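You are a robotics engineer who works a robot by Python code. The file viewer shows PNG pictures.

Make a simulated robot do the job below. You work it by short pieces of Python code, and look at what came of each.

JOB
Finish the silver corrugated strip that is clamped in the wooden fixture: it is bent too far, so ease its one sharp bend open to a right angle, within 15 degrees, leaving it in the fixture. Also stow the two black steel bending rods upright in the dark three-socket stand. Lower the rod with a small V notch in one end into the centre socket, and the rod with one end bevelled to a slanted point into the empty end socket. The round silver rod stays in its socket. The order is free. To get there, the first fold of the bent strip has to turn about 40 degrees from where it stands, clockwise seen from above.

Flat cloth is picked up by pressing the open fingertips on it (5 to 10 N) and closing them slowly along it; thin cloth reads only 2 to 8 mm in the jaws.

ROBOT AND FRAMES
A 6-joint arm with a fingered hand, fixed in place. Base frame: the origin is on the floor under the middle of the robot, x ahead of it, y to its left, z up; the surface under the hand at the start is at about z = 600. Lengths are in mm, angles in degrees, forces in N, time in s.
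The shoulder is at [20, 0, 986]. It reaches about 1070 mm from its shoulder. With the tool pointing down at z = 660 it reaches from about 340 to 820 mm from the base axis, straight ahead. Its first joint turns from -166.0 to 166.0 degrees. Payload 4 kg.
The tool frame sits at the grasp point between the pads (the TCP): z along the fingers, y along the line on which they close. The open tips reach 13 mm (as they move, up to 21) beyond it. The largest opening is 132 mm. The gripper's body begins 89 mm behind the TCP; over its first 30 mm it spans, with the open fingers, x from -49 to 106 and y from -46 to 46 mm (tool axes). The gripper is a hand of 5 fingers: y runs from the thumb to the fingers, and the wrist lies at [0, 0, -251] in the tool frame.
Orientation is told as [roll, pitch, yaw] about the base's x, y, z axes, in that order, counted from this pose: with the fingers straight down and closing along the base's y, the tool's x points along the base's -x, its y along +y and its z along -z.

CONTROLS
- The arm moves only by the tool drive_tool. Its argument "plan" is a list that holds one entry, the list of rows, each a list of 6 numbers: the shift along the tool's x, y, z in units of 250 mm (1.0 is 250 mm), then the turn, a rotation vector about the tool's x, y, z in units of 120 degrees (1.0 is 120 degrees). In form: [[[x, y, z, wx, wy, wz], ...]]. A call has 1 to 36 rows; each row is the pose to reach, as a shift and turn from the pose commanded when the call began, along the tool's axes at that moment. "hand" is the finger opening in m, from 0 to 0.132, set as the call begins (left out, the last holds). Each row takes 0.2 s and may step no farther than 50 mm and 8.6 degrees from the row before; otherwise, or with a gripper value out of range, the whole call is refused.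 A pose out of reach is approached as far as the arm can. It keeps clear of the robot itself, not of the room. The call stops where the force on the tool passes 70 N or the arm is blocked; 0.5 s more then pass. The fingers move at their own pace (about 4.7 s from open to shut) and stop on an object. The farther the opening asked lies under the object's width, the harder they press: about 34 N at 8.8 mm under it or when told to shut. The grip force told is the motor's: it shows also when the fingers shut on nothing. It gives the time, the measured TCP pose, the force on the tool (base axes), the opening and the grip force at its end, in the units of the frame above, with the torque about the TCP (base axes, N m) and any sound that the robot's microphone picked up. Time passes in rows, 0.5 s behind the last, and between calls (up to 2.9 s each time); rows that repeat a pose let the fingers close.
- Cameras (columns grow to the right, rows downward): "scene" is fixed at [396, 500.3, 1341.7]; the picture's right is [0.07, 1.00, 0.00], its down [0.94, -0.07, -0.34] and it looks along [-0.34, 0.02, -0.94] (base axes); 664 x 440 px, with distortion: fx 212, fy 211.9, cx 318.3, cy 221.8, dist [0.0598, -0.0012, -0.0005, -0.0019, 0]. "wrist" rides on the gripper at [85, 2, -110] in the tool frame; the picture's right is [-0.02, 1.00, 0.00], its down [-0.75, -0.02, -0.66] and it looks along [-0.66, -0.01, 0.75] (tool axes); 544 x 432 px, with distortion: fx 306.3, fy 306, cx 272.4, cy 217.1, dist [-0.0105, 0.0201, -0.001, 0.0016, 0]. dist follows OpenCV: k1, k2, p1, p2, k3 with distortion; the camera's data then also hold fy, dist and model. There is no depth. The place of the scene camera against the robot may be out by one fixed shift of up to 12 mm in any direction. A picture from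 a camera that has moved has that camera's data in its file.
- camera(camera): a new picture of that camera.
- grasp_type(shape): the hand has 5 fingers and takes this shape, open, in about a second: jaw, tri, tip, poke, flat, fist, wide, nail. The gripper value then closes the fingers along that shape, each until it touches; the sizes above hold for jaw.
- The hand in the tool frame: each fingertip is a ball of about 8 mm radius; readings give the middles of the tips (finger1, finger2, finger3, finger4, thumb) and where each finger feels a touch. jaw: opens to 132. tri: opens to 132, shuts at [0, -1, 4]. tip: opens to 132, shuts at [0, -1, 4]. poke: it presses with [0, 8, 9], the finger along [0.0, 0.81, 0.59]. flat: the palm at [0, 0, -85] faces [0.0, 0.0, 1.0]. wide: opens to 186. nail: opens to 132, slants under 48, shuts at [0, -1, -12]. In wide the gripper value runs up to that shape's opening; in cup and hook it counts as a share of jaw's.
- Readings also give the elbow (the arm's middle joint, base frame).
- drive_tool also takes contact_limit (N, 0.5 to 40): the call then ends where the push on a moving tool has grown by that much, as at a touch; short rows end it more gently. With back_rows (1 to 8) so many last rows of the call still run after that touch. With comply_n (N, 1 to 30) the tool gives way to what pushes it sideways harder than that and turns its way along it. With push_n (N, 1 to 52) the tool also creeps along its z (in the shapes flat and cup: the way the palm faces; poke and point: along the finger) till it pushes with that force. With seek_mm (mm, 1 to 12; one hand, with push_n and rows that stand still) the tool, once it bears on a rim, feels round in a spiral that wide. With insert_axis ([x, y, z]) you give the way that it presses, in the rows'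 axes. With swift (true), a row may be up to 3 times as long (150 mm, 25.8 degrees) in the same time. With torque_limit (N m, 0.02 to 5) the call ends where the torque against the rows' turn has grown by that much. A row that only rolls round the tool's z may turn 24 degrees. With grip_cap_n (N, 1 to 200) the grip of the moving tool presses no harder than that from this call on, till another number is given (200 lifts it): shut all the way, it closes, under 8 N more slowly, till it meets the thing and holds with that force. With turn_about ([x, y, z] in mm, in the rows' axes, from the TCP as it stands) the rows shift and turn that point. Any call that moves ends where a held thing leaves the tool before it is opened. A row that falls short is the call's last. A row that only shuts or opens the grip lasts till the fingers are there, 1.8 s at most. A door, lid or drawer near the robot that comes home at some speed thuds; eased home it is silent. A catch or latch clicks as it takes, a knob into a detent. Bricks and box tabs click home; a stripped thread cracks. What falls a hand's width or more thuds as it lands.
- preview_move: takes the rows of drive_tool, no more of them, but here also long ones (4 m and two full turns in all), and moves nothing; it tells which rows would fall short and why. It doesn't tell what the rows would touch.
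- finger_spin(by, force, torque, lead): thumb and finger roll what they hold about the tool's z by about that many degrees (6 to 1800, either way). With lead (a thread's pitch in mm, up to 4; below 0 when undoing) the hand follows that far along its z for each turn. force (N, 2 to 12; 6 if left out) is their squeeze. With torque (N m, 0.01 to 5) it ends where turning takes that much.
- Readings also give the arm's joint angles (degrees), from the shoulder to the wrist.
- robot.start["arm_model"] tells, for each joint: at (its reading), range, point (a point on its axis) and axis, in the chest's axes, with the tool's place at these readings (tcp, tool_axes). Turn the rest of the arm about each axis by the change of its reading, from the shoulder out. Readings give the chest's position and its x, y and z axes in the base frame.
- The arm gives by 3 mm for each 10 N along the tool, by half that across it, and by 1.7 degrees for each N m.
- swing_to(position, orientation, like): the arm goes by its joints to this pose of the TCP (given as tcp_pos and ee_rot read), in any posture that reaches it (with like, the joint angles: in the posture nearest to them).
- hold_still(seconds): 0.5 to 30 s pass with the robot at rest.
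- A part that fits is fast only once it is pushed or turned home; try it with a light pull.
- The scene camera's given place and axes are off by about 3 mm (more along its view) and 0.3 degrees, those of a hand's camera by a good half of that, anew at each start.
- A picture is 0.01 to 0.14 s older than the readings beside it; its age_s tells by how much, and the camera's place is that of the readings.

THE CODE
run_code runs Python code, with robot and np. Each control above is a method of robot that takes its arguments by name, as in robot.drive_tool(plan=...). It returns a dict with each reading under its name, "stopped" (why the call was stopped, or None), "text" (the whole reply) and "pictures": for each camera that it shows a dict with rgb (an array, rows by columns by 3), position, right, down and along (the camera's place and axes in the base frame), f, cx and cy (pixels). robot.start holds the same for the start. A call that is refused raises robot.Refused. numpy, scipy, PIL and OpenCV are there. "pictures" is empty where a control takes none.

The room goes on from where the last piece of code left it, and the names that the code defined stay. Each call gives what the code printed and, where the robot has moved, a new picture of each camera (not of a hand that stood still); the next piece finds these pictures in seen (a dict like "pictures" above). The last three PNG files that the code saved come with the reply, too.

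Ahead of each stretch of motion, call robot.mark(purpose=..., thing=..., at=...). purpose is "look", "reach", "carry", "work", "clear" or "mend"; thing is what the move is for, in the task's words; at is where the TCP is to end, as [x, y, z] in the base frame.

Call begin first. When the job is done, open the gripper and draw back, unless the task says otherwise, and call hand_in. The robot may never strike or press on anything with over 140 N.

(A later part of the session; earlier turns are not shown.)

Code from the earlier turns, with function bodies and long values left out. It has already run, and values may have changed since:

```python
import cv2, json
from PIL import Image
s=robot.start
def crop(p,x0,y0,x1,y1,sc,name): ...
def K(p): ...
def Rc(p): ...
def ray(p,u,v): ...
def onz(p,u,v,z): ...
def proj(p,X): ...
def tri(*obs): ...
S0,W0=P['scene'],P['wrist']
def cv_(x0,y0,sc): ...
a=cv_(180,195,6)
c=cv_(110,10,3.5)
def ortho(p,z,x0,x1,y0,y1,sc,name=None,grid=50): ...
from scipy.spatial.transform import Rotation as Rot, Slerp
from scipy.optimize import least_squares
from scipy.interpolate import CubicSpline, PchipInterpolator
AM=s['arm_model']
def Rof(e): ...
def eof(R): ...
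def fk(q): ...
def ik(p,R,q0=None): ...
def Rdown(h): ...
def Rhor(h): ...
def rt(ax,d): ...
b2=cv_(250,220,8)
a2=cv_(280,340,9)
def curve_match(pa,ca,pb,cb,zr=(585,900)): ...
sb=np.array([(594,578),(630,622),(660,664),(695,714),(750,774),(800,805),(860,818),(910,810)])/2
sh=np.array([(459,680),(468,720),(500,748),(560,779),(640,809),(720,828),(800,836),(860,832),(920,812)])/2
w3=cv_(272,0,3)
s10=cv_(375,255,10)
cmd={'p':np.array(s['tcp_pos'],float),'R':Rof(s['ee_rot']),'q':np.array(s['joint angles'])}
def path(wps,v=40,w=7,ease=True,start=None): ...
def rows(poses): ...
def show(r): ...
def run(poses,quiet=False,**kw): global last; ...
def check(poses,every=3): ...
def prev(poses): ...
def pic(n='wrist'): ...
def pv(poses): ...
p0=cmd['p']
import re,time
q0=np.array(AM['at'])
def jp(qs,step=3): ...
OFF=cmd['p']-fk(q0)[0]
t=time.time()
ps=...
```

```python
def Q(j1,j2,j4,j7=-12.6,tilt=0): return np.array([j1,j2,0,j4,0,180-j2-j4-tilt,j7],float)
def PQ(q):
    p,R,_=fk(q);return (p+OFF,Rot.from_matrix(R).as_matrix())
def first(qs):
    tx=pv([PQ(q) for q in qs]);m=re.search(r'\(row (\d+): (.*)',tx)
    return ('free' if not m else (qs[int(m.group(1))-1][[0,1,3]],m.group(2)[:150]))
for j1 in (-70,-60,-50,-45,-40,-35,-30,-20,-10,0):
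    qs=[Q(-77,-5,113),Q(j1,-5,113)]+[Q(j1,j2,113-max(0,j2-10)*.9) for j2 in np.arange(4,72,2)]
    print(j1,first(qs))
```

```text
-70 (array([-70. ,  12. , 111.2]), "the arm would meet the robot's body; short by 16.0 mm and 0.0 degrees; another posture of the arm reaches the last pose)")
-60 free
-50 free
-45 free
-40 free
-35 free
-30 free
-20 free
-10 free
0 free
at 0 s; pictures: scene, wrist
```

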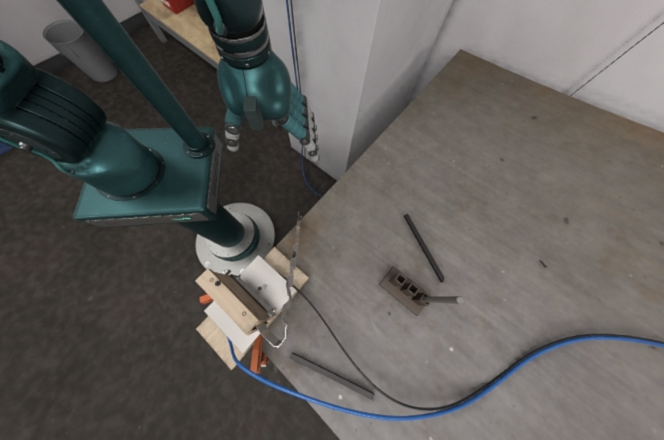

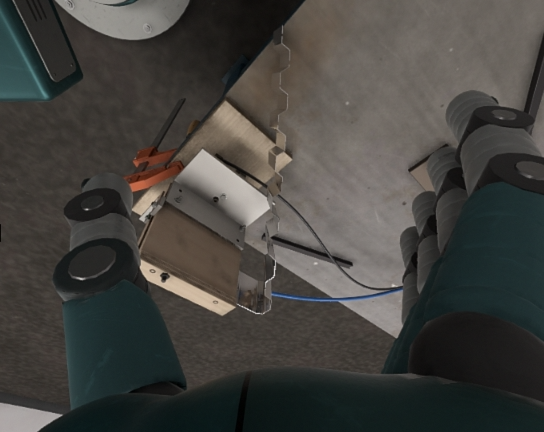

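```python
for j2 in (0,4,7,9,12,16,20,30,40,50,60,70,80,90,100):
    j4=113-max(0,j2-10)*1.0
    qs=[Q(-77,-5,113),Q(-50,-5,113)]+[Q(-50,j2*k/3,113-max(0,j2*k/3-10)) for k in (1,2,3)]+[Q(j1,j2,j4) for j1 in np.arange(-56,-101,-1.5)]
    r=first(qs);print(j2,r if r=='free' else (r[0],r[1][:130]))
```

```text
0 (array([-95.,   0., 113.]), "the arm would meet the robot's body; short by 11.0 mm and 1.0 degrees; no clear posture reaches the last pose from here; it does w")
4 (array([-95.,   4., 113.]), "the arm would meet the robot's body; short by 10.0 mm and 1.0 degrees; no clear posture reaches the last pose from here; it does w")
7 (array([-95.,   7., 113.]), "the arm would meet the robot's body; short by 11.0 mm and 1.0 degrees; no clear posture reaches the last pose from here; it does w")
9 (array([-93.5,   9. , 113. ]), "the arm would meet the robot's body; short by 9.0 mm and 1.0 degrees; no clear posture reaches the last pose from here; it does wi")
12 (array([-68.,  12., 111.]), "the arm would meet the robot's body; short by 10.0 mm and 1.0 degrees; no clear posture reaches the last pose from here; it does w")
16 (array([-90.5,  16. , 107. ]), "the arm would meet the robot's body; short by 6.0 mm and 1.0 degrees; no clear posture reaches the last pose from here; it does wi")
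20 (array([-90.5,  20. , 103. ]), "the arm would meet the robot's body; short by 6.0 mm and 1.0 degrees; no clear posture reaches the last pose from here; it does wi")
30 (array([-95.,  30.,  93.]), "the arm would meet the robot's body; short by 14.0 mm and 1.0 degrees; no clear posture reaches the last pose from here; it does w")
40 (array([-95.,  40.,  83.]), "the arm would meet the robot's body; short by 15.0 mm and 1.0 degrees; no clear posture reaches the last pose from here; it does w")
50 (array([-95.,  50.,  73.]), "the arm would meet the robot's body; short by 16.0 mm and 1.0 degrees; no clear posture reaches the last pose from here; it does w")
60 (array([-95.,  60.,  63.]), "the arm would meet the robot's body; short by 18.0 mm and 1.0 degrees; no clear posture reaches the last pose from here; it does w")
70 (array([-95.,  70.,  53.]), "the arm would meet the robot's body; short by 18.0 mm and 1.0 degrees; no clear posture reaches the last pose from here; it does w")
80 (array([-95.,  80.,  43.]), "the arm would meet the robot's body; short by 18.0 mm and 1.0 degrees; no clear posture reaches the last pose from here; it does w")
90 (array([-95.,  90.,  33.]), "the arm would meet the robot's body; short by 18.0 mm and 1.0 degrees; no clear posture reaches the last pose from here; it does w")
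100 (array([-95., 100.,  23.]), "the arm would meet the robot's body; short by 18.0 mm and 1.0 degrees; no clear posture reaches the last pose from here)")
at 0 s; pictures: scene, wrist
```

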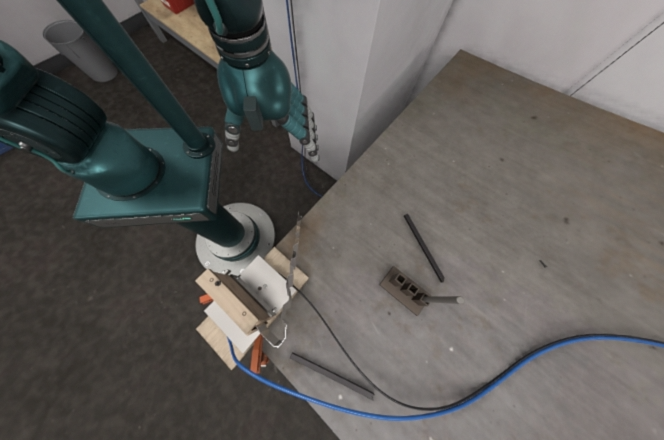

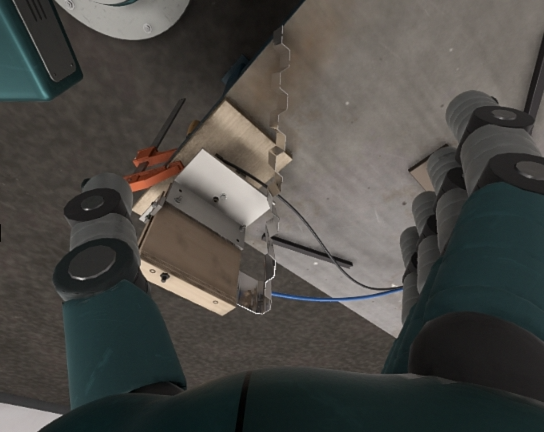

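```python
ps=path([((235,378,1018),Rdown(158)),((380,480,965),Rdown(135)),((490,560,880),Rdown(112))])
check(ps);tx=pv(ps);print(tx)
if tx.startswith('every'):
    robot.mark(purpose='reach',thing='rod with a small V notch',at=[600,520,613])
    run(ps);W1=pic();S1=pic('scene')
    crop(W1,0,0,544,432,2,'a.png')
```

```text
0 [ 126.9  425.2 1013.4] [-75.9   9.7   0.  113.4   0.   56.8 -12.2] 0.0
3 [ 213.8  380.1 1018. ] [-62.9   8.1   0.  114.8   0.   57.1  -8.7] 0.0
6 [311.1 417.8 999.7] [-55.1  18.6   0.  102.9   0.   58.5  -1. ] 0.0
9 [389.  486.5 960.2] [-52.8  32.3   0.   86.4   0.   61.3   9.4] 0.0
12 [466.1 542.4 902.9] [-50.5  47.    0.   67.5   0.   65.5  22.9] 0.0
14 [490. 560. 880.] [-50.   52.4   0.   60.    0.   67.6  27.9] 0.0
every row is in reach
{'stopped': None, 'time_s': 3.5, 'tcp_pos': [490.4, 559.4, 876.6], 'ee_rot': [0.0, 0.1, -67.8], 'force': [0.4, 0.4, -0.9], 'ft_torque': [-0.02, 0.0, 0.01], 'opening': 131.8, 'gripper_force': 0.1, 'shape': 'jaw', 'fingertips': [[34.8, 74.2, 4.4], [12.1, 74.5, 4.9], [-11.7, 73.6, 5.2], [-35.0, 73.4, 5.4], [-0.2, -75.8, 3.3]], 'joint angles': [-49.9, 52.6, 0.0, 59.9, -0.1, 67.4, 27.9], 'elbow': [268.2, 293.0, 1227.4], "joints allow a turn about the tool's z of": [140.0, -200.0]}
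aim [490. 560. 880.] [  0.   0. -68.]
at 4 s; pictures: scene, wrist, a.png
```

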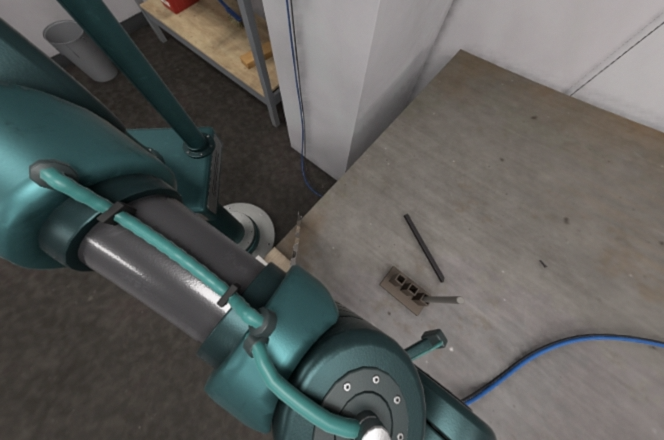

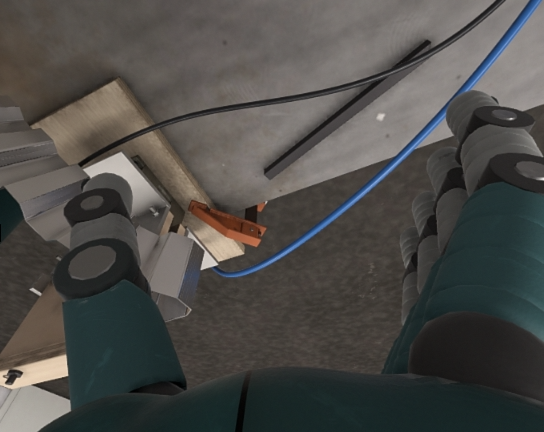

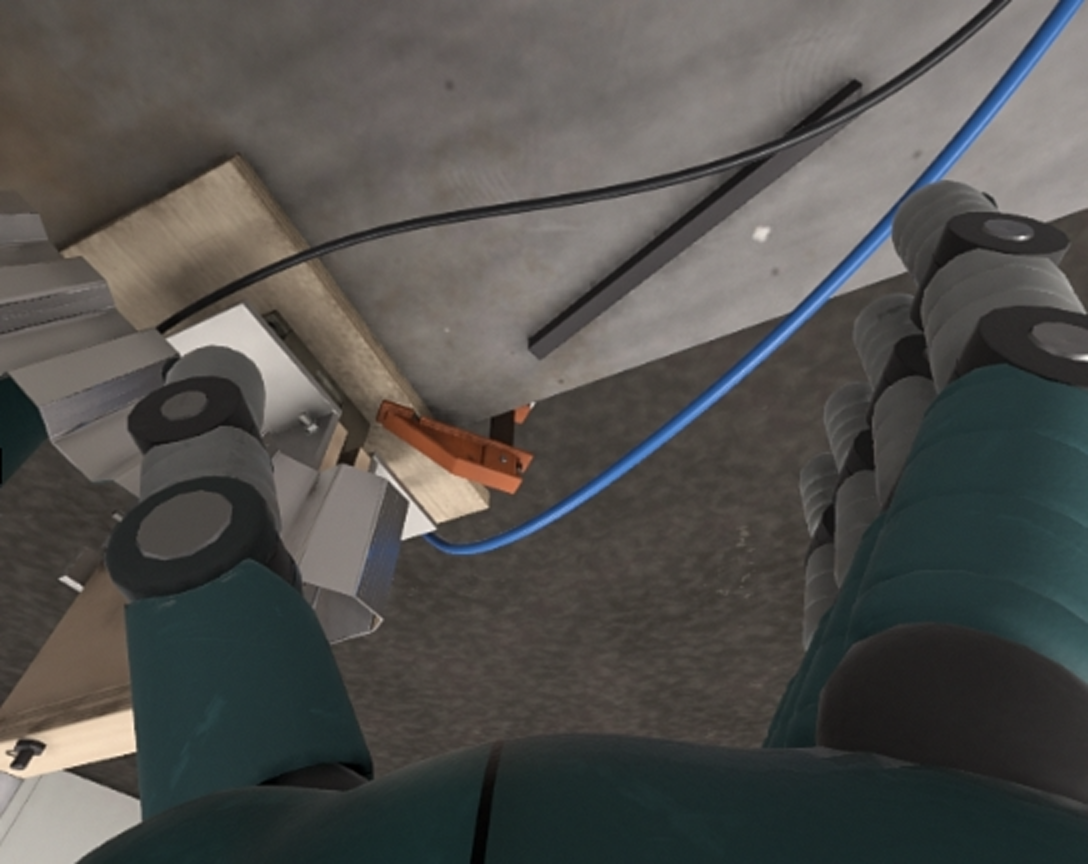

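```python
crop(W1,245,140,315,195,12,'a.png');crop(W1,380,20,450,80,12,'b.png');crop(W1,130,200,260,335,7,'c.png')
print(W1['position'],W1['along'])
```

```text
[461.3 638.  986.2] [ 0.2 -0.6 -0.8]
at 4 s; pictures: a.png, b.png, c.png
```

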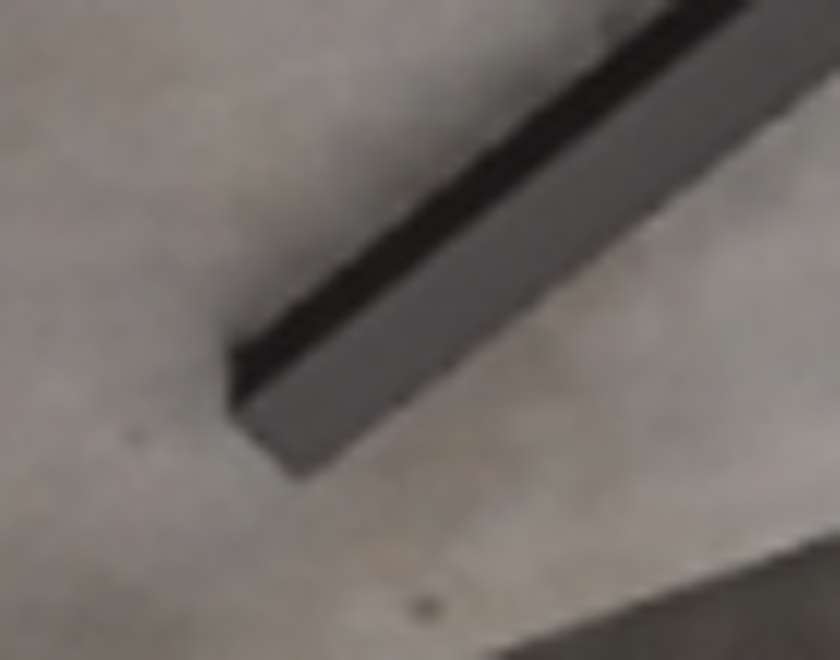

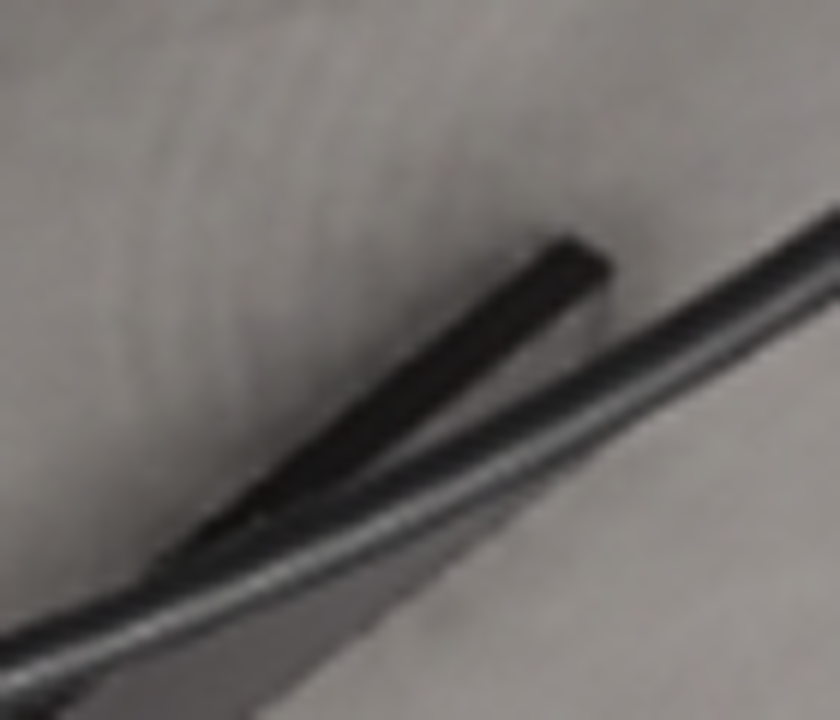

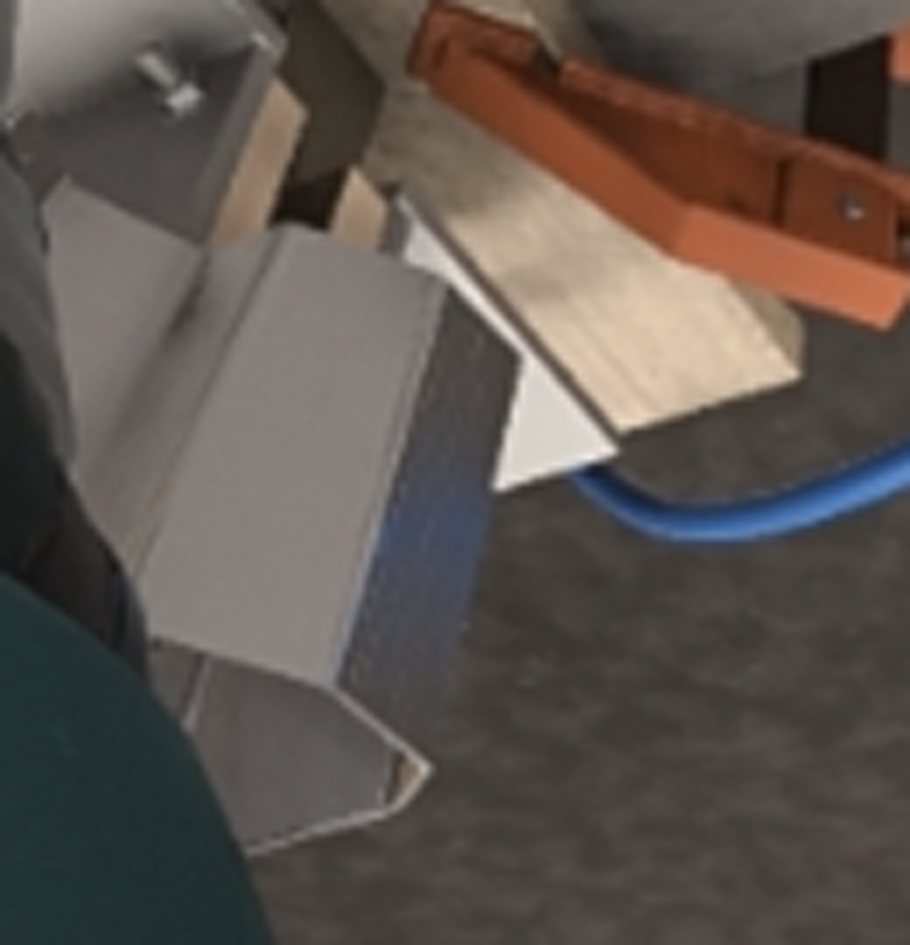

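```python
d1=cv_(245,140,12);d2=cv_(380,20,12);d3=cv_(130,200,7);f2=cv_(0,0,2);c9=cv_(220,220,9)
CAM={'S0':S0,'W0':W0,'W1':W1}
OBS={
'spot':{'S0':a2(541,513),'W0':b2(524,347),'W1':f2(761,233.5)},
'dspot':{'S0':a2(30,246),'W0':b2(30,187),'W1':d1(426,607)},
'dspot2':{'W0':b2(461,395),'W1':f2(774,271.5)},
'dspot3':{'W0':w3(168,596),'W1':f2(449,85)},
'board1':{'S0':a(772,495),'W0':c(637,522),'W1':f2(229,161)},
'board2':{'S0':a(570,311),'W0':c(405,316)},
'white':{'S0':a(472,361),'W0':c(324,487)},
'screw1':{'S0':a(190,510),'W0':c(149,913)},
'screw2':{'S0':a(386,711),'W0':c(369,1022)},
'Bn_top':{'S0':a2(848,492),'W0':b2(822,366),'W1':d2(615,272)},
'Bn_bot':{'W0':b2(815,340),'W1':d2(568,231)},
'Bp_top':{'S0':a2(108,122),'W1':d1(232,412)},
'Bp_top2':{'S0':a2(89,165),'W0':b2(93,158),'W1':d1(300,483)},
'bend':{'S0':a(587,912),'W0':c9(382,846),'W1':d3(430,768)},
'bend0':{'S0':a(560,905),'W0':c9(325,839),'W1':d3(395,810)},
'fold':{'S0':a(633,857),'W0':c9(455,802),'W1':d3(336,687)},
'sd':{'S0':s10(143,583),'W0':w3(396,610)},
'st2':{'S0':s10(50,297),'W0':w3(413,516)},
'ws':{'S0':(333,247.5),'W0':w3(226,309)},
}
def adj(p,x):
    R=Rc(p);q=dict(p);q['position']=np.array(p['position'])+R.T@x[:3]
    Rn=Rot.from_rotvec(np.radians(x[3:6])).as_matrix()@R;q['right'],q['down'],q['along']=Rn;return q
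XC=np.zeros(12)
def C(n,x=None):
    x=XC if x is None else x
    return adj(CAM[n],x[:6] if n[0]=='S' else x[6:])
def ba(verbose=True):
    global XC,PT
    names=list(OBS);X0=np.array([tri(*[(C(k),*uv) for k,uv in OBS[n].items()])[0] for n in names])
    sig=np.array([7,7,7,.3,.3,.3,1.7,1.7,2,.17,.17,.17])
    def f(x):
        cs={k:C(k,x[:12]) for k in CAM};X=x[12:].reshape(-1,3)
        return np.r_[x[:12]/sig,np.concatenate([(proj(cs[k],X[i])[0]-uv)/.4 for i,n in enumerate(names) for k,uv in OBS[n].items()])]
    r=least_squares(f,np.r_[XC,X0.ravel()],loss='soft_l1',f_scale=2);XC=r.x[:12];PT=dict(zip(names,r.x[12:].reshape(-1,3)))
    print(np.round(XC,2).tolist())
    if verbose:
        for n in names: print(n,PT[n],[round(float(np.linalg.norm(proj(C(k),PT[n])[0]-uv)),1) for k,uv in OBS[n].items()])
ba()
cb1=[f2(*x) for x in [(165,326),(240,284),(310,254),(400,226),(500,209),(600,194),(700,172),(800,137),(880,96),(950,49),(1000,4)]]
hb1=[f2(*x) for x in [(440,546),(490,545),(560,511),(640,452),(720,387),(800,314),(880,232),(950,153),(1020,67),(1065,10)]]
CB=curve_match(C('W1'),cb1[2:],C('S0'),sb,(620,780));HB=curve_match(C('W1'),hb1[2:],C('W0'),[(273,294),(300,298),(325,300),(350,298),(375,295),(400,290)],(620,800))
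HB2=curve_match(C('W1'),hb1[2:],C('S0'),sh,(620,800))
```

```text
[-2.18, 1.65, 5.12, 0.02, 0.29, -0.3, -0.32, -0.02, -0.58, 0.1, -0.04, -0.0]
spot [651.5 534.1 599. ] [0.1, 0.1, 0.0]
dspot [572.9 377.7 599.7] [0.3, 0.0, 0.2]
dspot2 [674.8 514.6 599.7] [0.0, 0.0]
dspot3 [438.6 545.2 599.5] [0.1, 0.0]
board1 [330.4 465.5 615.4] [0.3, 0.3, 0.2]
board2 [218.1 354.3 616.2] [0.3, 0.1]
white [260.5 323.4 700.3] [0.0, 0.0]
screw1 [341.  274.3 869.8] [0.0, 0.0]
screw2 [411.5 345.4 870.5] [0.0, 0.0]
Bn_top [648.4 627.2 611.5] [0.2, 0.2, 0.2]
Bn_bot [648.  628.  600.2] [0.2, 0.1]
Bp_top [537.2 405.  612.7] [0.4, 0.2]
Bp_top2 [548.4 398.2 612.2] [0.4, 0.2, 0.2]
bend [477.7 409.  849.7] [0.6, 0.3, 0.3]
bend0 [475.4 399.2 850. ] [0.1, 0.1, 0.1]
fold [464.5 422.9 850.2] [0.5, 0.3, 0.3]
sd [454.9 711.9 599. ] [0.2, 0.1]
st2 [368.2 696.7 608.7] [0.1, 0.1]
ws [233.5 557.8 598.5] [0.1, 0.0]
(154.75, 126.75) [391.8 452.8 665. ] 0.07
(199.75, 112.75) [435.1 485.4 663. ] 0.04
(249.75, 104.25) [482.  518.1 675. ] 0.04
(299.75, 96.75) [524.8 545.9 684. ] 0.04
(349.75, 85.75) [561. 575. 696.] 0.03
(399.75, 68.25) [591.8 604.4 702. ] 0.1
(439.75, 47.75) [614.1 629.1 700. ] 0.07
(474.75, 24.25) [627.7 651.9 701. ] 0.03
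(499.75, 1.75) [636.5 669.7 697. ] 0.07
(279.75, 255.25) [553.  418.4 775. ] 7.16
(319.75, 225.75) [594.  438.8 735. ] 0.08
(359.75, 193.25) [613.5 492.4 732. ] 0.04
(399.75, 156.75) [630.4 540.3 725. ] 0.06
(439.75, 115.75) [646.8 584.4 712. ] 0.11
(474.75, 76.25) [658.6 621.7 700. ] 0.03
(509.75, 33.25) [665.6 657.1 691. ] 0.07
(532.25, 4.75) [668.8 677.8 686. ] 0.06
(279.75, 255.25) [573.5 369.6 728. ] 0.05
(319.75, 225.75) [600.8 428.4 722. ] 0.02
(359.75, 193.25) [621.8 484.3 718. ] 0.11
(399.75, 156.75) [637.5 536.2 714. ] 0.12
(439.75, 115.75) [649.6 583.7 708. ] 0.06
(474.75, 76.25) [658.  621.8 701. ] 0.07
(509.75, 33.25) [665.6 657.1 691. ] 0.08
(532.25, 4.75) [669.5 677.9 685. ] 0.06
at 4 s; pictures: none, as the robot has not moved
```

```python
hB=63.4;aB=np.array([np.cos(np.radians(hB)),np.sin(np.radians(hB)),0]);nB=np.array([-aB[1],aB[0],0]);Z=np.array([0,0,1.])
cB=np.array([598.5,513.3,600])
RB=Rdown(hB)@rt('x',-7);print(RB[:,2]@nB)
gB=cB-15*aB+14*nB+25*Z
hov=gB-135*RB[:,2]
ps=path([((545,535,835),Rdown(80)@rt('x',-5)),(hov,RB)],v=35,w=6)
check(ps);tx=pv(ps+[(gB,RB)]);print(tx)
if tx.startswith('every'):
    run(ps,hand=0.05);CAM['W2']=W2=pic();S2=pic('scene')
    def over(p,pts,name,sc=2,box=None,lines=()):
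        x0,y0,x1,y1=box or (0,0,p['rgb'].shape[1],p['rgb'].shape[0])
        im=cv2.resize(p['rgb'][y0:y1,x0:x1],None,fx=sc,fy=sc,interpolation=cv2.INTER_CUBIC).copy()
        T=lambda X:tuple(int(round(t)) for t in (proj(p,X)[0]-[x0,y0]+.5)*sc-.5)
        for X in pts: cv2.drawMarker(im,T(X),(255,0,0),cv2.MARKER_CROSS,9)
        for A,B in lines: cv2.line(im,T(A),T(B),(0,255,0),1,cv2.LINE_AA)
        Image.fromarray(im).save(name)
    over(C('W2'),[PT[k] for k in PT if (PT[k]-W2['position'])@W2['along']>50]+list(CB)+list(HB2),'a.png')
```

```text
-0.12186934340514748
0 [493.7 559.2 879.8] [-49.8  52.5   0.   59.9   0.5  67.4  29.2] 0.0
3 [520.3 549.7 866.6] [-48.8  53.6   0.   59.7   4.5  64.6  38.9] 0.0
6 [545.5 534.7 834.2] [-47.9  56.    0.   60.3   8.8  60.8  50.4] 0.0
9 [562.7 516.2 769.3] [-47.   60.4   0.   61.8  11.3  55.1  62.3] 0.0
10 [564.6 513.5 759. ] [-46.8  61.2   0.   61.9  11.6  54.4  63.9] 0.0
every row is in reach
{'stopped': None, 'time_s': 6.1, 'tcp_pos': [565.3, 512.6, 758.6], 'ee_rot': [7.0, -0.1, -116.7], 'force': [-0.4, 0.2, 0.1], 'ft_torque': [-0.01, 0.05, -0.01], 'opening': 49.9, 'gripper_force': 0.1, 'shape': 'jaw', 'fingertips': [[34.7, 31.8, 5.2], [12.4, 32.0, 4.2], [-11.3, 33.1, 4.7], [-35.3, 32.6, 5.0], [-0.2, -34.9, 2.4]], 'joint angles': [-46.8, 61.3, 0.0, 61.9, 11.6, 54.3, 63.9], 'elbow': [306.4, 305.1, 1167.3], "joints allow a turn about the tool's z of": [100.0, -230.0]}
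aim [564.6 513.5 759. ] [   7.     0.  -116.6]
at 6 s; pictures: scene, wrist, a.png
```

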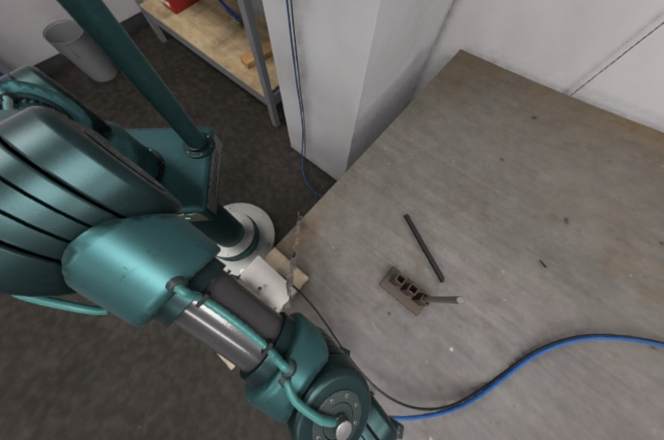

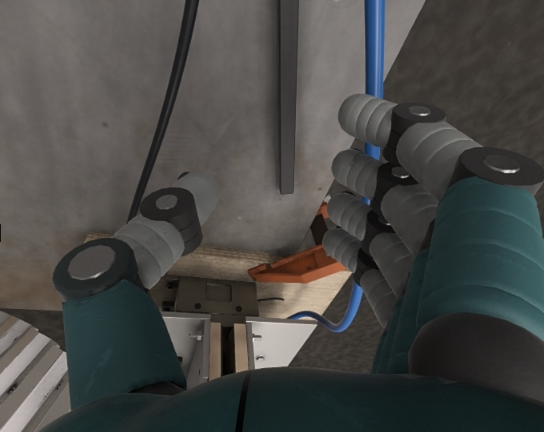

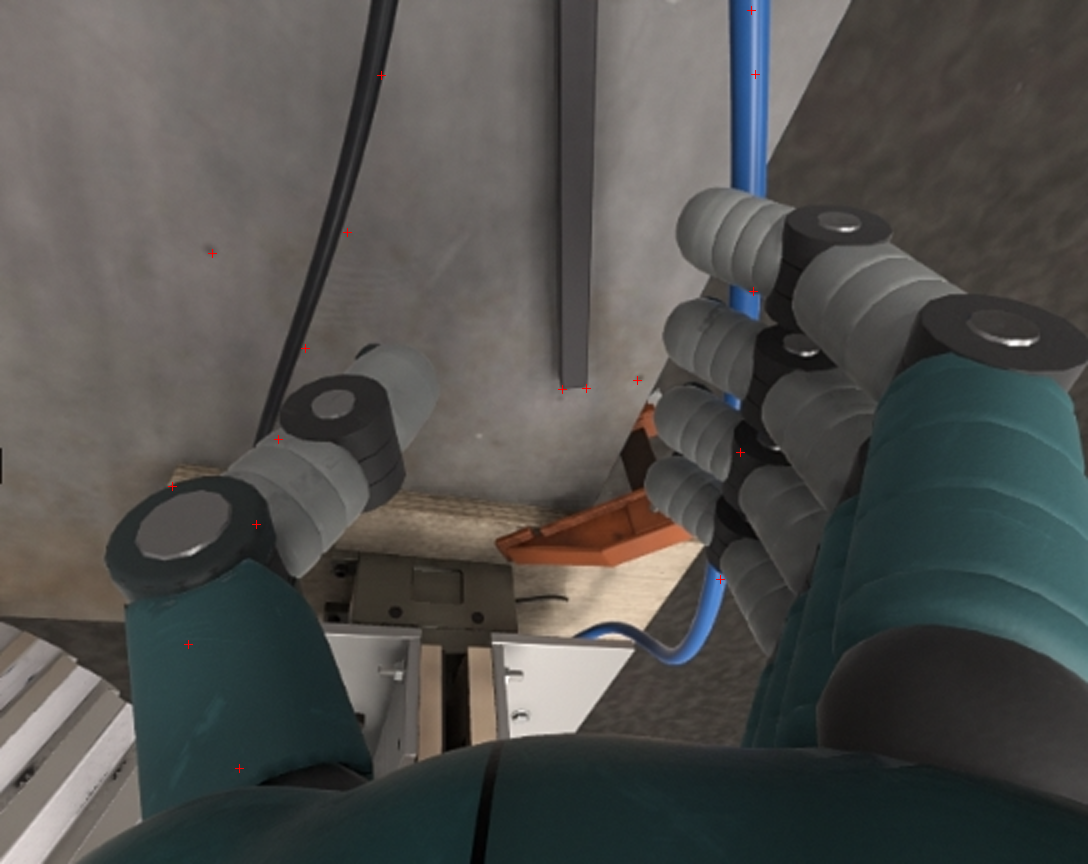

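```python
POSE={'W2':(np.array(last['tcp_pos']),Rof(last['ee_rot']))}
def toolcam(n):
    p,R=POSE[n];q=dict(C(n));q['position']=R.T@(q['position']-p)
    for k in('right','down','along'): q[k]=R.T@q[k]
    return q
def onx(p,u,v,x):
    o,d=ray(p,u,v);return o+d*(x-o[0])/d[0]
TC=toolcam('W2');print(TC['position'])
for n,uv,x in [('f1 pip',(1003,327),46),('f1 pip outer',(1092,340),45),('f1 pip inner',(918,325),45),('f1 dip',(839,222),45),('f1 tip',(722,232),35),('f1 mcp',(1000,760),46),('f1 mcp in',(818,710),46),('f2 dip',(803,345),22),('th mcp',(182,524),13),('th outer',(106,555),12),('th ip',(333,403),11),('th tip',(400,378),0),('th base outer',(140,810),3),('th base in',(372,770),3)]:
    print(n,onx(TC,*f2(*uv),x))
OBS['dspot3']['W2']=f2(211,250);OBS['dspot']['W2']=f2(639.5,378);OBS['Bp_top']['W2']=f2(563,388.5);OBS['Bp_top2']['W2']=f2(587,387.5)
ba()
cb2=[f2(*x) for x in [(384,3),(371,75),(352,160),(329,240),(302,320),(280,390),(264,440)]]
hb2=[f2(*x) for x in [(750,2),(749,100),(748,180),(744,300),(733,402),(712,590),(698,640)]]
CB=curve_match(C('W2'),cb2,C('W1'),cb1,(620,780));CB0=curve_match(C('W1'),cb1[2:],C('W0'),[(279,195),(297,213),(315,236),(331,257),(350,276),(370,286),(390,289)],(620,780));HB=curve_match(C('W2'),hb2,C('W1'),hb1,(620,780))
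AN=lambda X:np.stack([(X-cB)@aB,(X-cB)@nB,X[:,2]],1)
print(AN(CB),AN(CB0),AN(HB))
```

```text
[  85.     1.  -108.9]
f1 pip [ 46.   53.4 -46.7]
f1 pip outer [ 45.   62.9 -48.3]
f1 pip inner [ 45.   45.2 -44.2]
f1 dip [ 45.   46.9 -12.9]
f1 tip [35.  34.4  7.6]
f1 mcp [ 46.   26.9 -94.3]
f1 mcp in [ 46.   17.3 -91.3]
f2 dip [ 22.   47.  -13.1]
th mcp [ 13.  -57.3 -46.6]
th outer [ 12.  -67.  -51.7]
th ip [ 11.  -42.7 -14. ]
th tip [  0.  -35.5   9.4]
th base outer [  3.  -49.9 -83.1]
th base in [  3.  -22.7 -79. ]
[-1.72, 2.3, 4.78, 0.04, 0.28, -0.45, 0.73, 0.68, -0.08, 0.12, 0.06, -0.12]
spot [652.3 533.3 599.9] [0.1, 0.1, 0.1]
dspot [574.1 376.9 599.6] [0.5, 0.2, 0.2, 0.2]
dspot2 [675.4 513.8 600.7] [0.1, 0.0]
dspot3 [439.8 545.5 600.1] [0.1, 0.6, 0.4]
board1 [331.4 465.6 616. ] [0.3, 0.2, 0.1]
board2 [218.8 354.9 616.6] [0.2, 0.1]
white [261.1 323.9 700.7] [0.1, 0.0]
screw1 [341.4 274.6 870.1] [0.0, 0.0]
screw2 [412.1 345.5 870.8] [0.0, 0.0]
Bn_top [649.3 626.3 612.5] [0.1, 0.3, 0.2]
Bn_bot [648.9 627.  601.2] [0.1, 0.0]
Bp_top [538.  404.3 613.1] [0.4, 0.3, 0.1]
Bp_top2 [549.  397.8 613.1] [0.4, 0.3, 0.2, 0.1]
bend [478.4 408.9 850.1] [0.6, 0.3, 0.3]
bend0 [476.  399.1 850.4] [0.1, 0.0, 0.1]
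fold [465.2 422.8 850.6] [0.5, 0.3, 0.3]
sd [456.4 711.6 599.8] [0.1, 0.1]
st2 [369.7 696.6 609.4] [0.2, 0.1]
ws [234.8 558.3 599.1] [0.1, 0.1]
(191.75, 1.25) [571.7 585.1 703. ] 0.14
(185.25, 37.25) [560.6 575.7 702. ] 0.17
(175.75, 79.75) [544.  562.7 699. ] 0.24
(164.25, 119.75) [523.5 548.4 695. ] 0.12
(150.75, 159.75) [497.  531.3 690. ] 0.16
(139.75, 194.75) [466.1 510.7 681. ] 0.05
(131.75, 219.75) [441.4 494.3 677. ] 0.03
(154.75, 126.75) [392.2 451.2 663. ] 0.05
(199.75, 112.75) [445.4 539.7 779. ] 0.05
(249.75, 104.25) [478.2 545.3 747. ] 0.01
(299.75, 96.75) [529.5 540.  667. ] 0.06
(349.75, 85.75) [571.9 568.1 668. ] 0.04
(399.75, 68.25) [602.3 601.1 682. ] 0.04
(439.75, 47.75) [624.  627.6 684. ] 0.04
(474.75, 24.25) [640.3 651.8 682. ] 0.07
(499.75, 1.75) [646.5 670.2 683. ] 0.02
(374.75, 0.75) [639.4 549.6 717. ] 0.14
(374.25, 49.75) [633.2 533.1 721. ] 0.19
(373.75, 89.75) [627.8 516.8 723. ] 0.14
(371.75, 149.75) [617.4 488.2 727. ] 0.12
(366.25, 200.75) [604.1 461.1 733. ] 0.1
(355.75, 294.75) [569.8 378.9 738. ] 0.04
(348.75, 319.75) [547.9 314.  721. ] 0.26
[[ 52.2  56.1 703. ]
 [ 38.8  61.8 702. ]
 [ 19.8  70.9 699. ]
 [ -2.2  82.8 695. ]
 [-29.3  98.8 690. ]
 [-61.6 117.2 681. ]
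 [-87.3 131.9 677. ]] [[-147.9  156.7  663. ]
 [ -44.9  148.7  779. ]
 [ -25.2  121.9  747. ]
 [  -7.    73.6  667. ]
 [  37.    48.3  668. ]
 [  80.2   35.9  682. ]
 [ 113.7   28.3  684. ]
 [ 142.5   24.6  682. ]
 [ 161.8   27.4  683. ]] [[  50.7  -20.3  717. ]
 [  33.2  -22.2  721. ]
 [  16.3  -24.7  723. ]
 [ -14.   -28.1  727. ]
 [ -44.2  -28.4  733. ]
 [-133.   -34.5  738. ]
 [-200.8  -44.   721. ]]
at 6 s; pictures: none, as the robot has not moved
```

```python
print('clamp',*tri((C('W1'),*f2(383,403)),(C('W2'),*f2(498,545))),*tri((C('W1'),*f2(455,473)),(C('W2'),*f2(611,565))),*tri((C('W1'),*f2(515,492)),(C('S0'),*a(422,1065))),*tri((C('W1'),*f2(523,478)),(C('S0'),*a(466,1070))))
print('board3',onz(C('W1'),*f2(489,507),616),'white',onz(C('W1'),*f2(243,304),700.7),onz(C('W2'),*f2(634,644),700.7))
def dens(Pn,st=3):
    Pn=np.array(Pn,float);return np.vstack([np.linspace(A,B,int(np.linalg.norm(B-A)/st)+2) for A,B in zip(Pn[:-1],Pn[1:])])
cable=dens([(392,452,665),(441.4,494.3,677),(466.1,510.7,681),(497,531.3,690),(523.5,548.4,695),(544,562.7,699),(571.7,585.1,703),(592,604,702),(614,629,700),(636,670,695),(651,704,681)])
hose=dens([(548,314,721),(572,378,733),(604,450,728),(618,488,724),(628,517,721),(639.4,549.6,716),(649,584,709),(658,622,701),(666,657,691),(680,741,663)])
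st2d=[(445,369),(476,399),(478.4,409),(465,423),(443,424),(430,417),(404,418),(391,431),(360,432)]
strip=np.vstack([dens([(x,y,z) for x,y in st2d],5) for z in range(780,851,10)])
fixt=np.vstack([dens([(x,y,z) for x,y in [(312,268),(431,381),(454,358),(335,245),(312,268)]],8) for z in range(700,872,17)])
rodB=dens([cB-125*aB+6*Z,cB+125*aB+6*Z])
def handcaps(op):
    t=np.clip((50-op)/37,0,1);cs=[]
    for x in (35,12,-12,-35):
        J=np.array([(x,27,-94),(x,53.5-6*t,-47+2*t),(x,47-14*t,-13),(x,op/2+8,5)]);cs+=[(dens(J[i:i+2],6),r) for i,r in enumerate((11,10,8.5))]
    J=np.array([(0,-30,-94),(0,-57+7*t,-47),(0,-43+14*t,-14),(0,-op/2-10,3)]);cs+=[(dens(J[i:i+2],6),r) for i,r in enumerate((12,11,9))]
    cs+=[(dens([(-25,y,z),(25,y,z)],10),25) for y in(-21,21) for z in(-112,-135)]+[(dens([(0,0,-150),(0,0,-200)],10),36),(dens([(0,-15,-251),(0,15,-251)],10),55),(dens([(50,0,-130),(92,0,-115)],8),15)]
    return np.vstack([c_[0] for c_ in cs]),np.concatenate([np.full(len(c_[0]),c_[1]) for c_ in cs])
from scipy.spatial import cKDTree
OB={'cable':(cKDTree(cable),3),'hose':(cKDTree(hose),4.5),'strip':(cKDTree(strip),0),'fixt':(cKDTree(fixt),0)}
def clear(poses,op,rod=None,start=None,sub=4,pr=True):
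    H,r=handcaps(op)
    if rod: X=dens([(rod[0],-1,6),(rod[1],-1,6)],5);H=np.vstack([H,X]);r=np.r_[r,np.full(len(X),8)]
    pa,Ra=start or (cmd['p'],cmd['R']);q=cmd['q'];res=[]
    for p,R in poses:
        sl=Slerp([0,1],Rot.from_matrix([Ra,R]));m={k:1e9 for k in OB}
        for t in np.linspace(0,1,sub+1)[1:]:
            X=H@sl(t).as_matrix().T+pa+(p-pa)*t
            for k,(T,ro) in OB.items(): m[k]=min(m[k],(T.query(X)[0]-r-ro).min())
        if pr:
            q,e=ik(p,R,q);J=fk(q)[2];fa=dens([J[5],J[3],J[1]],15)
            print(p,{k:round(v) for k,v in m.items()},'arm axis',round(min(T.query(fa)[0].min() for T,_ in OB.values())),q,round(e))
        res.append(list(m.values()));pa,Ra=p,R
    return np.array(res)
B=lambda a_,n_,z:cB+a_*aB+n_*nB+(z-600)*Z
print(AN(cmd['p'][None]))
RB0=Rdown(hB)@rt('x',-1)
ps=path([(B(-58,39,712),RB0),(B(-64,42,662),RB0),(B(-60,30,640),Rdown(hB)@rt('x',-4)),(B(-40,15,627),RB),(B(-20,13,622),RB)],v=22,w=5)
_=clear(ps,50)
```

```text
clamp [449.3 323.6 621.2] [0.2, 0.2] [514.  308.9 658.4] [0.7, 0.7] [564.4 298.5 652.6] [0.8, 0.8] [565.6 318.8 656.1] [0.7, 0.7]
board3 [561.  234.4 616. ] white [370.6 432.1 700.7] [511.5 295.2 700.7]
[[-15.   30.5 759. ]]
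[560.9 508.6 755.2] {'cable': 47, 'hose': 27, 'strip': 72, 'fixt': 125} arm axis 194 [-46.3  60.7   0.   63.6   9.8  53.5  64.9] 0
[554.  499.3 746.9] {'cable': 44, 'hose': 22, 'strip': 60, 'fixt': 114} arm axis 184 [-45.2  59.9   0.   66.7   6.7  51.8  66.5] 0
[544.7 487.1 732.2] {'cable': 38, 'hose': 15, 'strip': 45, 'fixt': 99} arm axis 166 [-43.9  59.5   0.   70.4   3.1  49.4  68.1] 0
[538.  479.2 713.8] {'cable': 30, 'hose': 7, 'strip': 35, 'fixt': 89} arm axis 146 [-43.2  59.9   0.   72.8   1.4  46.9  68.8] 0
[534.6 476.9 692.9] {'cable': 21, 'hose': 6, 'strip': 31, 'fixt': 85} arm axis 127 [-43.3  61.3   0.   73.7   1.3  44.7  68.9] 0
[532.6 475.6 671.8] {'cable': 13, 'hose': 4, 'strip': 29, 'fixt': 83} arm axis 110 [-43.3  62.9   0.   73.9   1.3  42.8  69. ] 0
[535.9 473.9 651.3] {'cable': 8, 'hose': 6, 'strip': 29, 'fixt': 82} arm axis 95 [-43.5  64.8   0.   73.3   2.4  41.1  68.5] 0
[550.1 474.2 635.9] {'cable': 6, 'hose': 11, 'strip': 31, 'fixt': 82} arm axis 87 [-44.1  67.1   0.   71.    6.1  40.1  66.7] 0
[566.8 483.9 627.2] {'cable': 12, 'hose': 6, 'strip': 40, 'fixt': 89} arm axis 87 [-44.8  69.9   0.   65.8   8.9  41.7  65.3] 0
[574.9 494.8 623.2] {'cable': 13, 'hose': 4, 'strip': 53, 'fixt': 104} arm axis 90 [-45.   72.    0.   61.2   9.3  44.2  64.9] 0
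[577.9 501.2 622. ] {'cable': 11, 'hose': 4, 'strip': 64, 'fixt': 116} arm axis 91 [-45.2  73.    0.   58.9   9.5  45.5  64.8] 0
at 6 s; pictures: none, as the robot has not moved
```

```python
ps=path([(B(-58,40,712),RB0),(B(-65,43,662),RB0),(B(-61,29,640),Rdown(hB)@rt('x',-4)),(B(-42,16,627),RB),(B(-20,14,621),RB)],v=20,w=5)
print(clear(ps,50,pr=False).min(0))
r=run(ps)
if not r['stopped']:
    r=run(path([(B(-20,14,613.5),RB)],v=2.5,ease=False),contact_limit=4)
CAM['W3']=pic();POSE['W3']=(np.array(last['tcp_pos']),Rof(last['ee_rot']))
over(C('W3'),[PT['Bp_top'],PT['Bp_top2']],'a.png',lines=[(PT['Bp_top'],PT['Bp_top']+170*aB)])
```

```text
[ 7.2  4.9 27.2 80.7]
{'stopped': None, 'time_s': 9.0, 'tcp_pos': [576.6, 502.0, 618.1], 'ee_rot': [7.0, -0.2, -116.5], 'force': [0.1, 0.9, 1.3], 'ft_torque': [0.05, -0.01, -0.02], 'opening': 50.0, 'gripper_force': 0.2, 'shape': 'jaw', 'fingertips': [[34.7, 31.8, 5.2], [12.4, 32.0, 4.2], [-11.3, 33.1, 4.7], [-35.3, 32.6, 5.0], [-0.2, -34.9, 2.4]], 'touch': [None, None, None, None, [3.3, -40.4, 14.6]], 'joint angles': [-45.3, 73.4, 0.0, 58.6, 9.5, 45.6, 64.9], 'elbow': [336.5, 316.5, 1074.4], "joints allow a turn about the tool's z of": [100.0, -230.0]}
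aim [577.  501.7 621. ] [   7.     0.  -116.6]
{'stopped': "stopped in row 3: the force on the tool changed by as much as was asked; the commanded pose now lies on the row's line, as far along as the tool got", 'time_s': 10.0, 'tcp_pos': [576.5, 502.1, 617.9], 'ee_rot': [6.8, -0.1, -116.7], 'force': [0.9, 0.3, 1.3], 'ft_torque': [0.0, 0.0, 0.01], 'opening': 50.0, 'gripper_force': 0.0, 'shape': 'jaw', 'fingertips': [[34.7, 31.8, 5.2], [12.4, 32.0, 4.2], [-11.3, 33.1, 4.7], [-35.3, 32.6, 5.0], [-0.2, -34.9, 2.4]], 'touch': [None, None, None, None, [1.7, -39.4, 13.9]], 'joint angles': [-45.3, 73.4, 0.0, 58.7, 9.3, 45.5, 65.0], 'elbow': [336.5, 316.5, 1074.4], "joints allow a turn about the tool's z of": [100.0, -230.0], 'stopped in row 3': "the force on the tool changed by as much as was asked; the commanded pose now lies on the row's line, as far along as the tool got"}
aim [577.  501.7 613.5] [   7.     0.  -116.6]
at 10 s; pictures: scene, wrist, a.png
```

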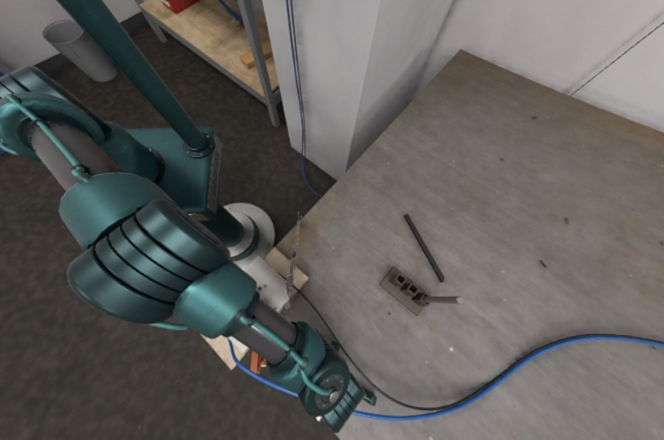

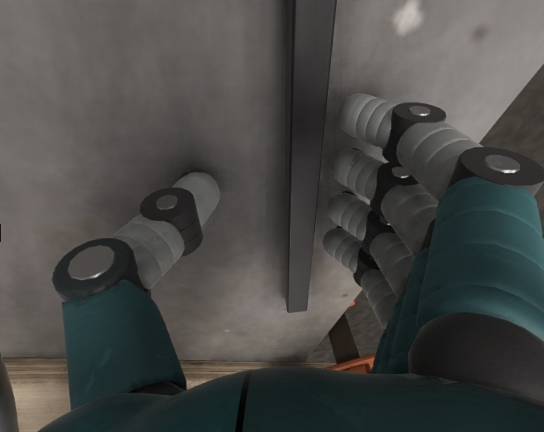

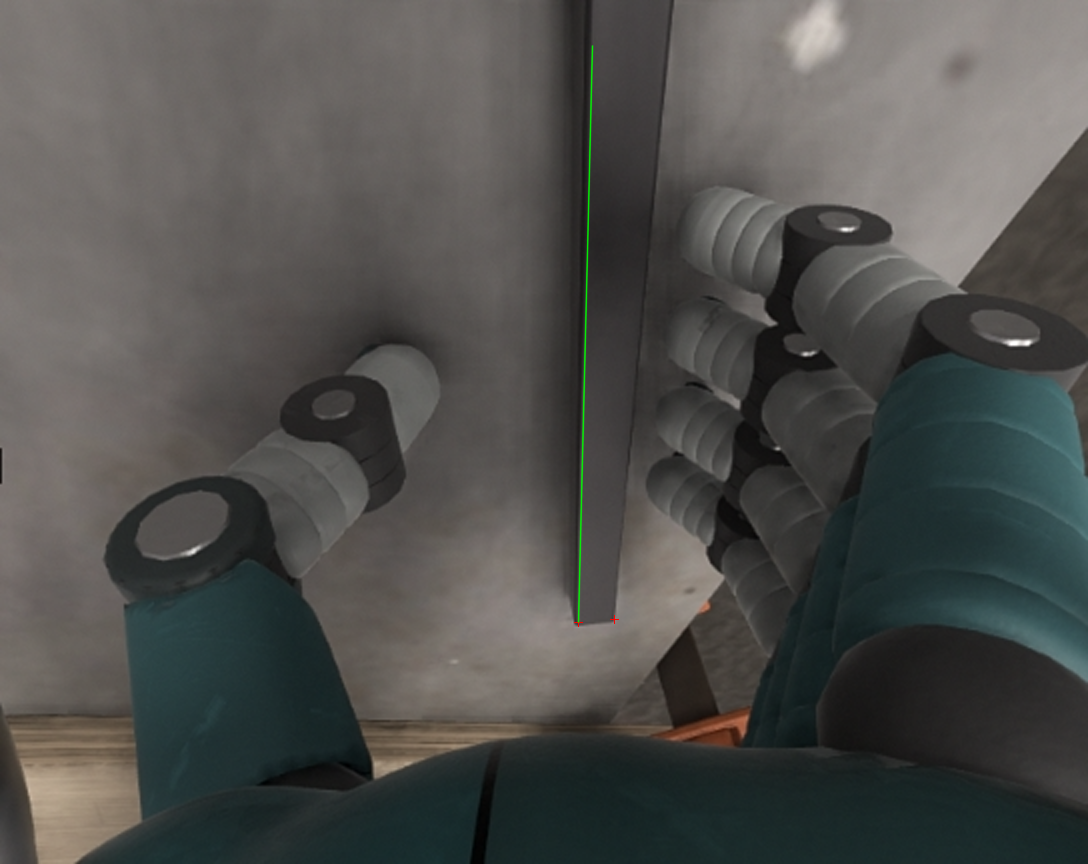

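```python
RB2=Rdown(hB)@rt('x',-1.5)
ps=path([(B(-20,17,616.2),Rdown(hB)@rt('x',-3)),(B(-20,22,615),RB2)],v=4,w=2.5,ease=False)
print(clear(ps,50,pr=False).min(0))
r=run(ps)
W=pic();crop(W,0,0,544,432,2,'a.png')
if not r['stopped'] and r['tcp_pos'][2]<615.6 and abs(r['force'][2])<8:
    r=run([(cmd['p'],cmd['R'])]*2,hand=0.0)
```

```text
[  9.2  -0.8  69.  122.1]
{'stopped': None, 'time_s': 11.0, 'tcp_pos': [571.6, 504.8, 615.9], 'ee_rot': [1.9, 0.1, -116.7], 'force': [0.1, -0.5, 0.7], 'ft_torque': [0.0, 0.02, -0.01], 'opening': 50.3, 'gripper_force': 0.0, 'shape': 'jaw', 'fingertips': [[35.4, 33.3, 5.5], [11.7, 33.5, 5.0], [-11.3, 33.1, 4.7], [-35.3, 32.6, 5.0], [-0.2, -34.9, 2.4]], 'touch': [None, None, None, None, [-3.5, -39.5, 14.3]], 'joint angles': [-43.3, 73.9, 0.0, 57.5, 2.5, 47.7, 68.0], 'elbow': [347.2, 306.0, 1073.3], "joints allow a turn about the tool's z of": [100.0, -240.0]}
aim [569.9 505.3 615. ] [   1.5    0.  -116.6]
at 11 s; pictures: scene, wrist, a.png
```

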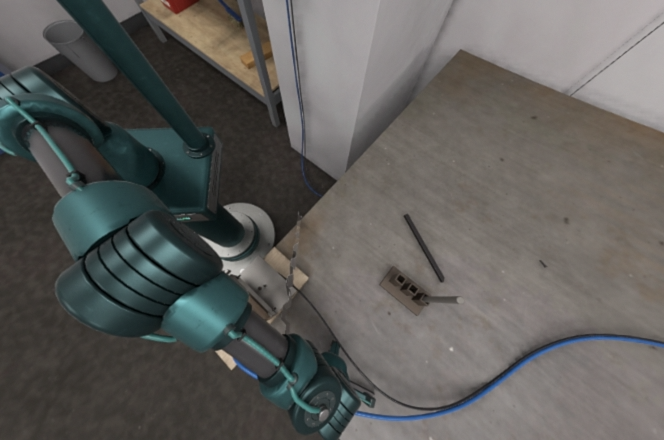

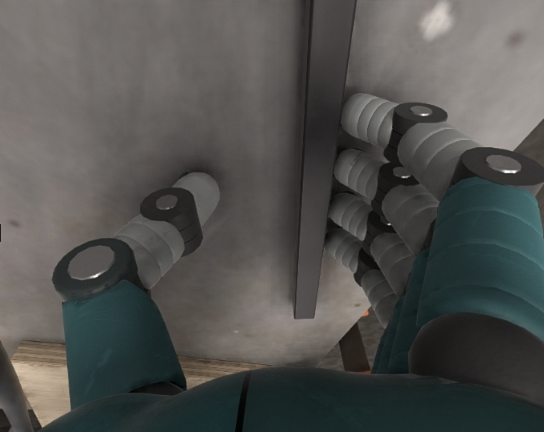

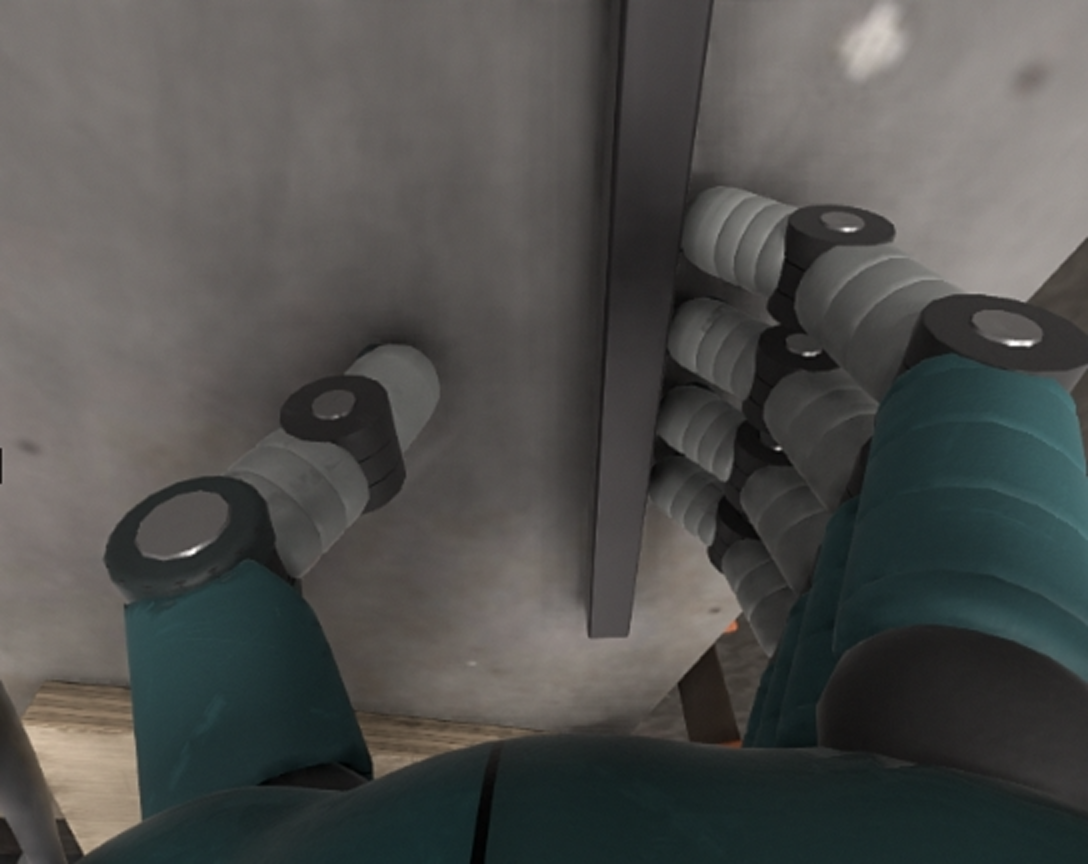

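```python
r=run([(cmd['p'],cmd['R'])]*2,hand=0.0)
def snap(n):
    CAM[n]=pic();POSE[n]=(np.array(last['tcp_pos']),Rof(last['ee_rot']));return C(n)
W=snap('W4');crop(W,0,0,544,432,2,'a.png')
```

```text
{'stopped': None, 'time_s': 14.2, 'tcp_pos': [571.0, 503.2, 615.6], 'ee_rot': [1.9, 0.1, -116.7], 'force': [1.5, -1.0, -0.6], 'mean force': [0.12, -0.11, 0.25], 'ft_torque': [-0.02, -0.03, 0.02], 'opening': 18.3, 'gripper_force': 34.7, 'shape': 'jaw', 'fingertips': [[34.8, 25.9, 3.9], [11.6, 24.3, 3.2], [-11.5, 24.2, 5.5], [-34.9, 22.9, 5.1], [0.3, -0.4, 0.3]], 'touch': [[35.0, 21.0, 4.6], [12.6, 19.5, 2.6], [-11.1, 19.3, 3.8], [-33.5, 18.3, 4.3], [0.3, 6.4, -0.3]], 'joint angles': [-43.3, 74.0, 0.0, 57.4, 2.5, 47.7, 68.0], 'elbow': [346.9, 309.8, 1069.4], "joints allow a turn about the tool's z of": [100.0, -240.0]}
aim [569.9 505.3 615. ] [   1.5    0.  -116.6]
at 14 s; pictures: scene, wrist, a.png
```

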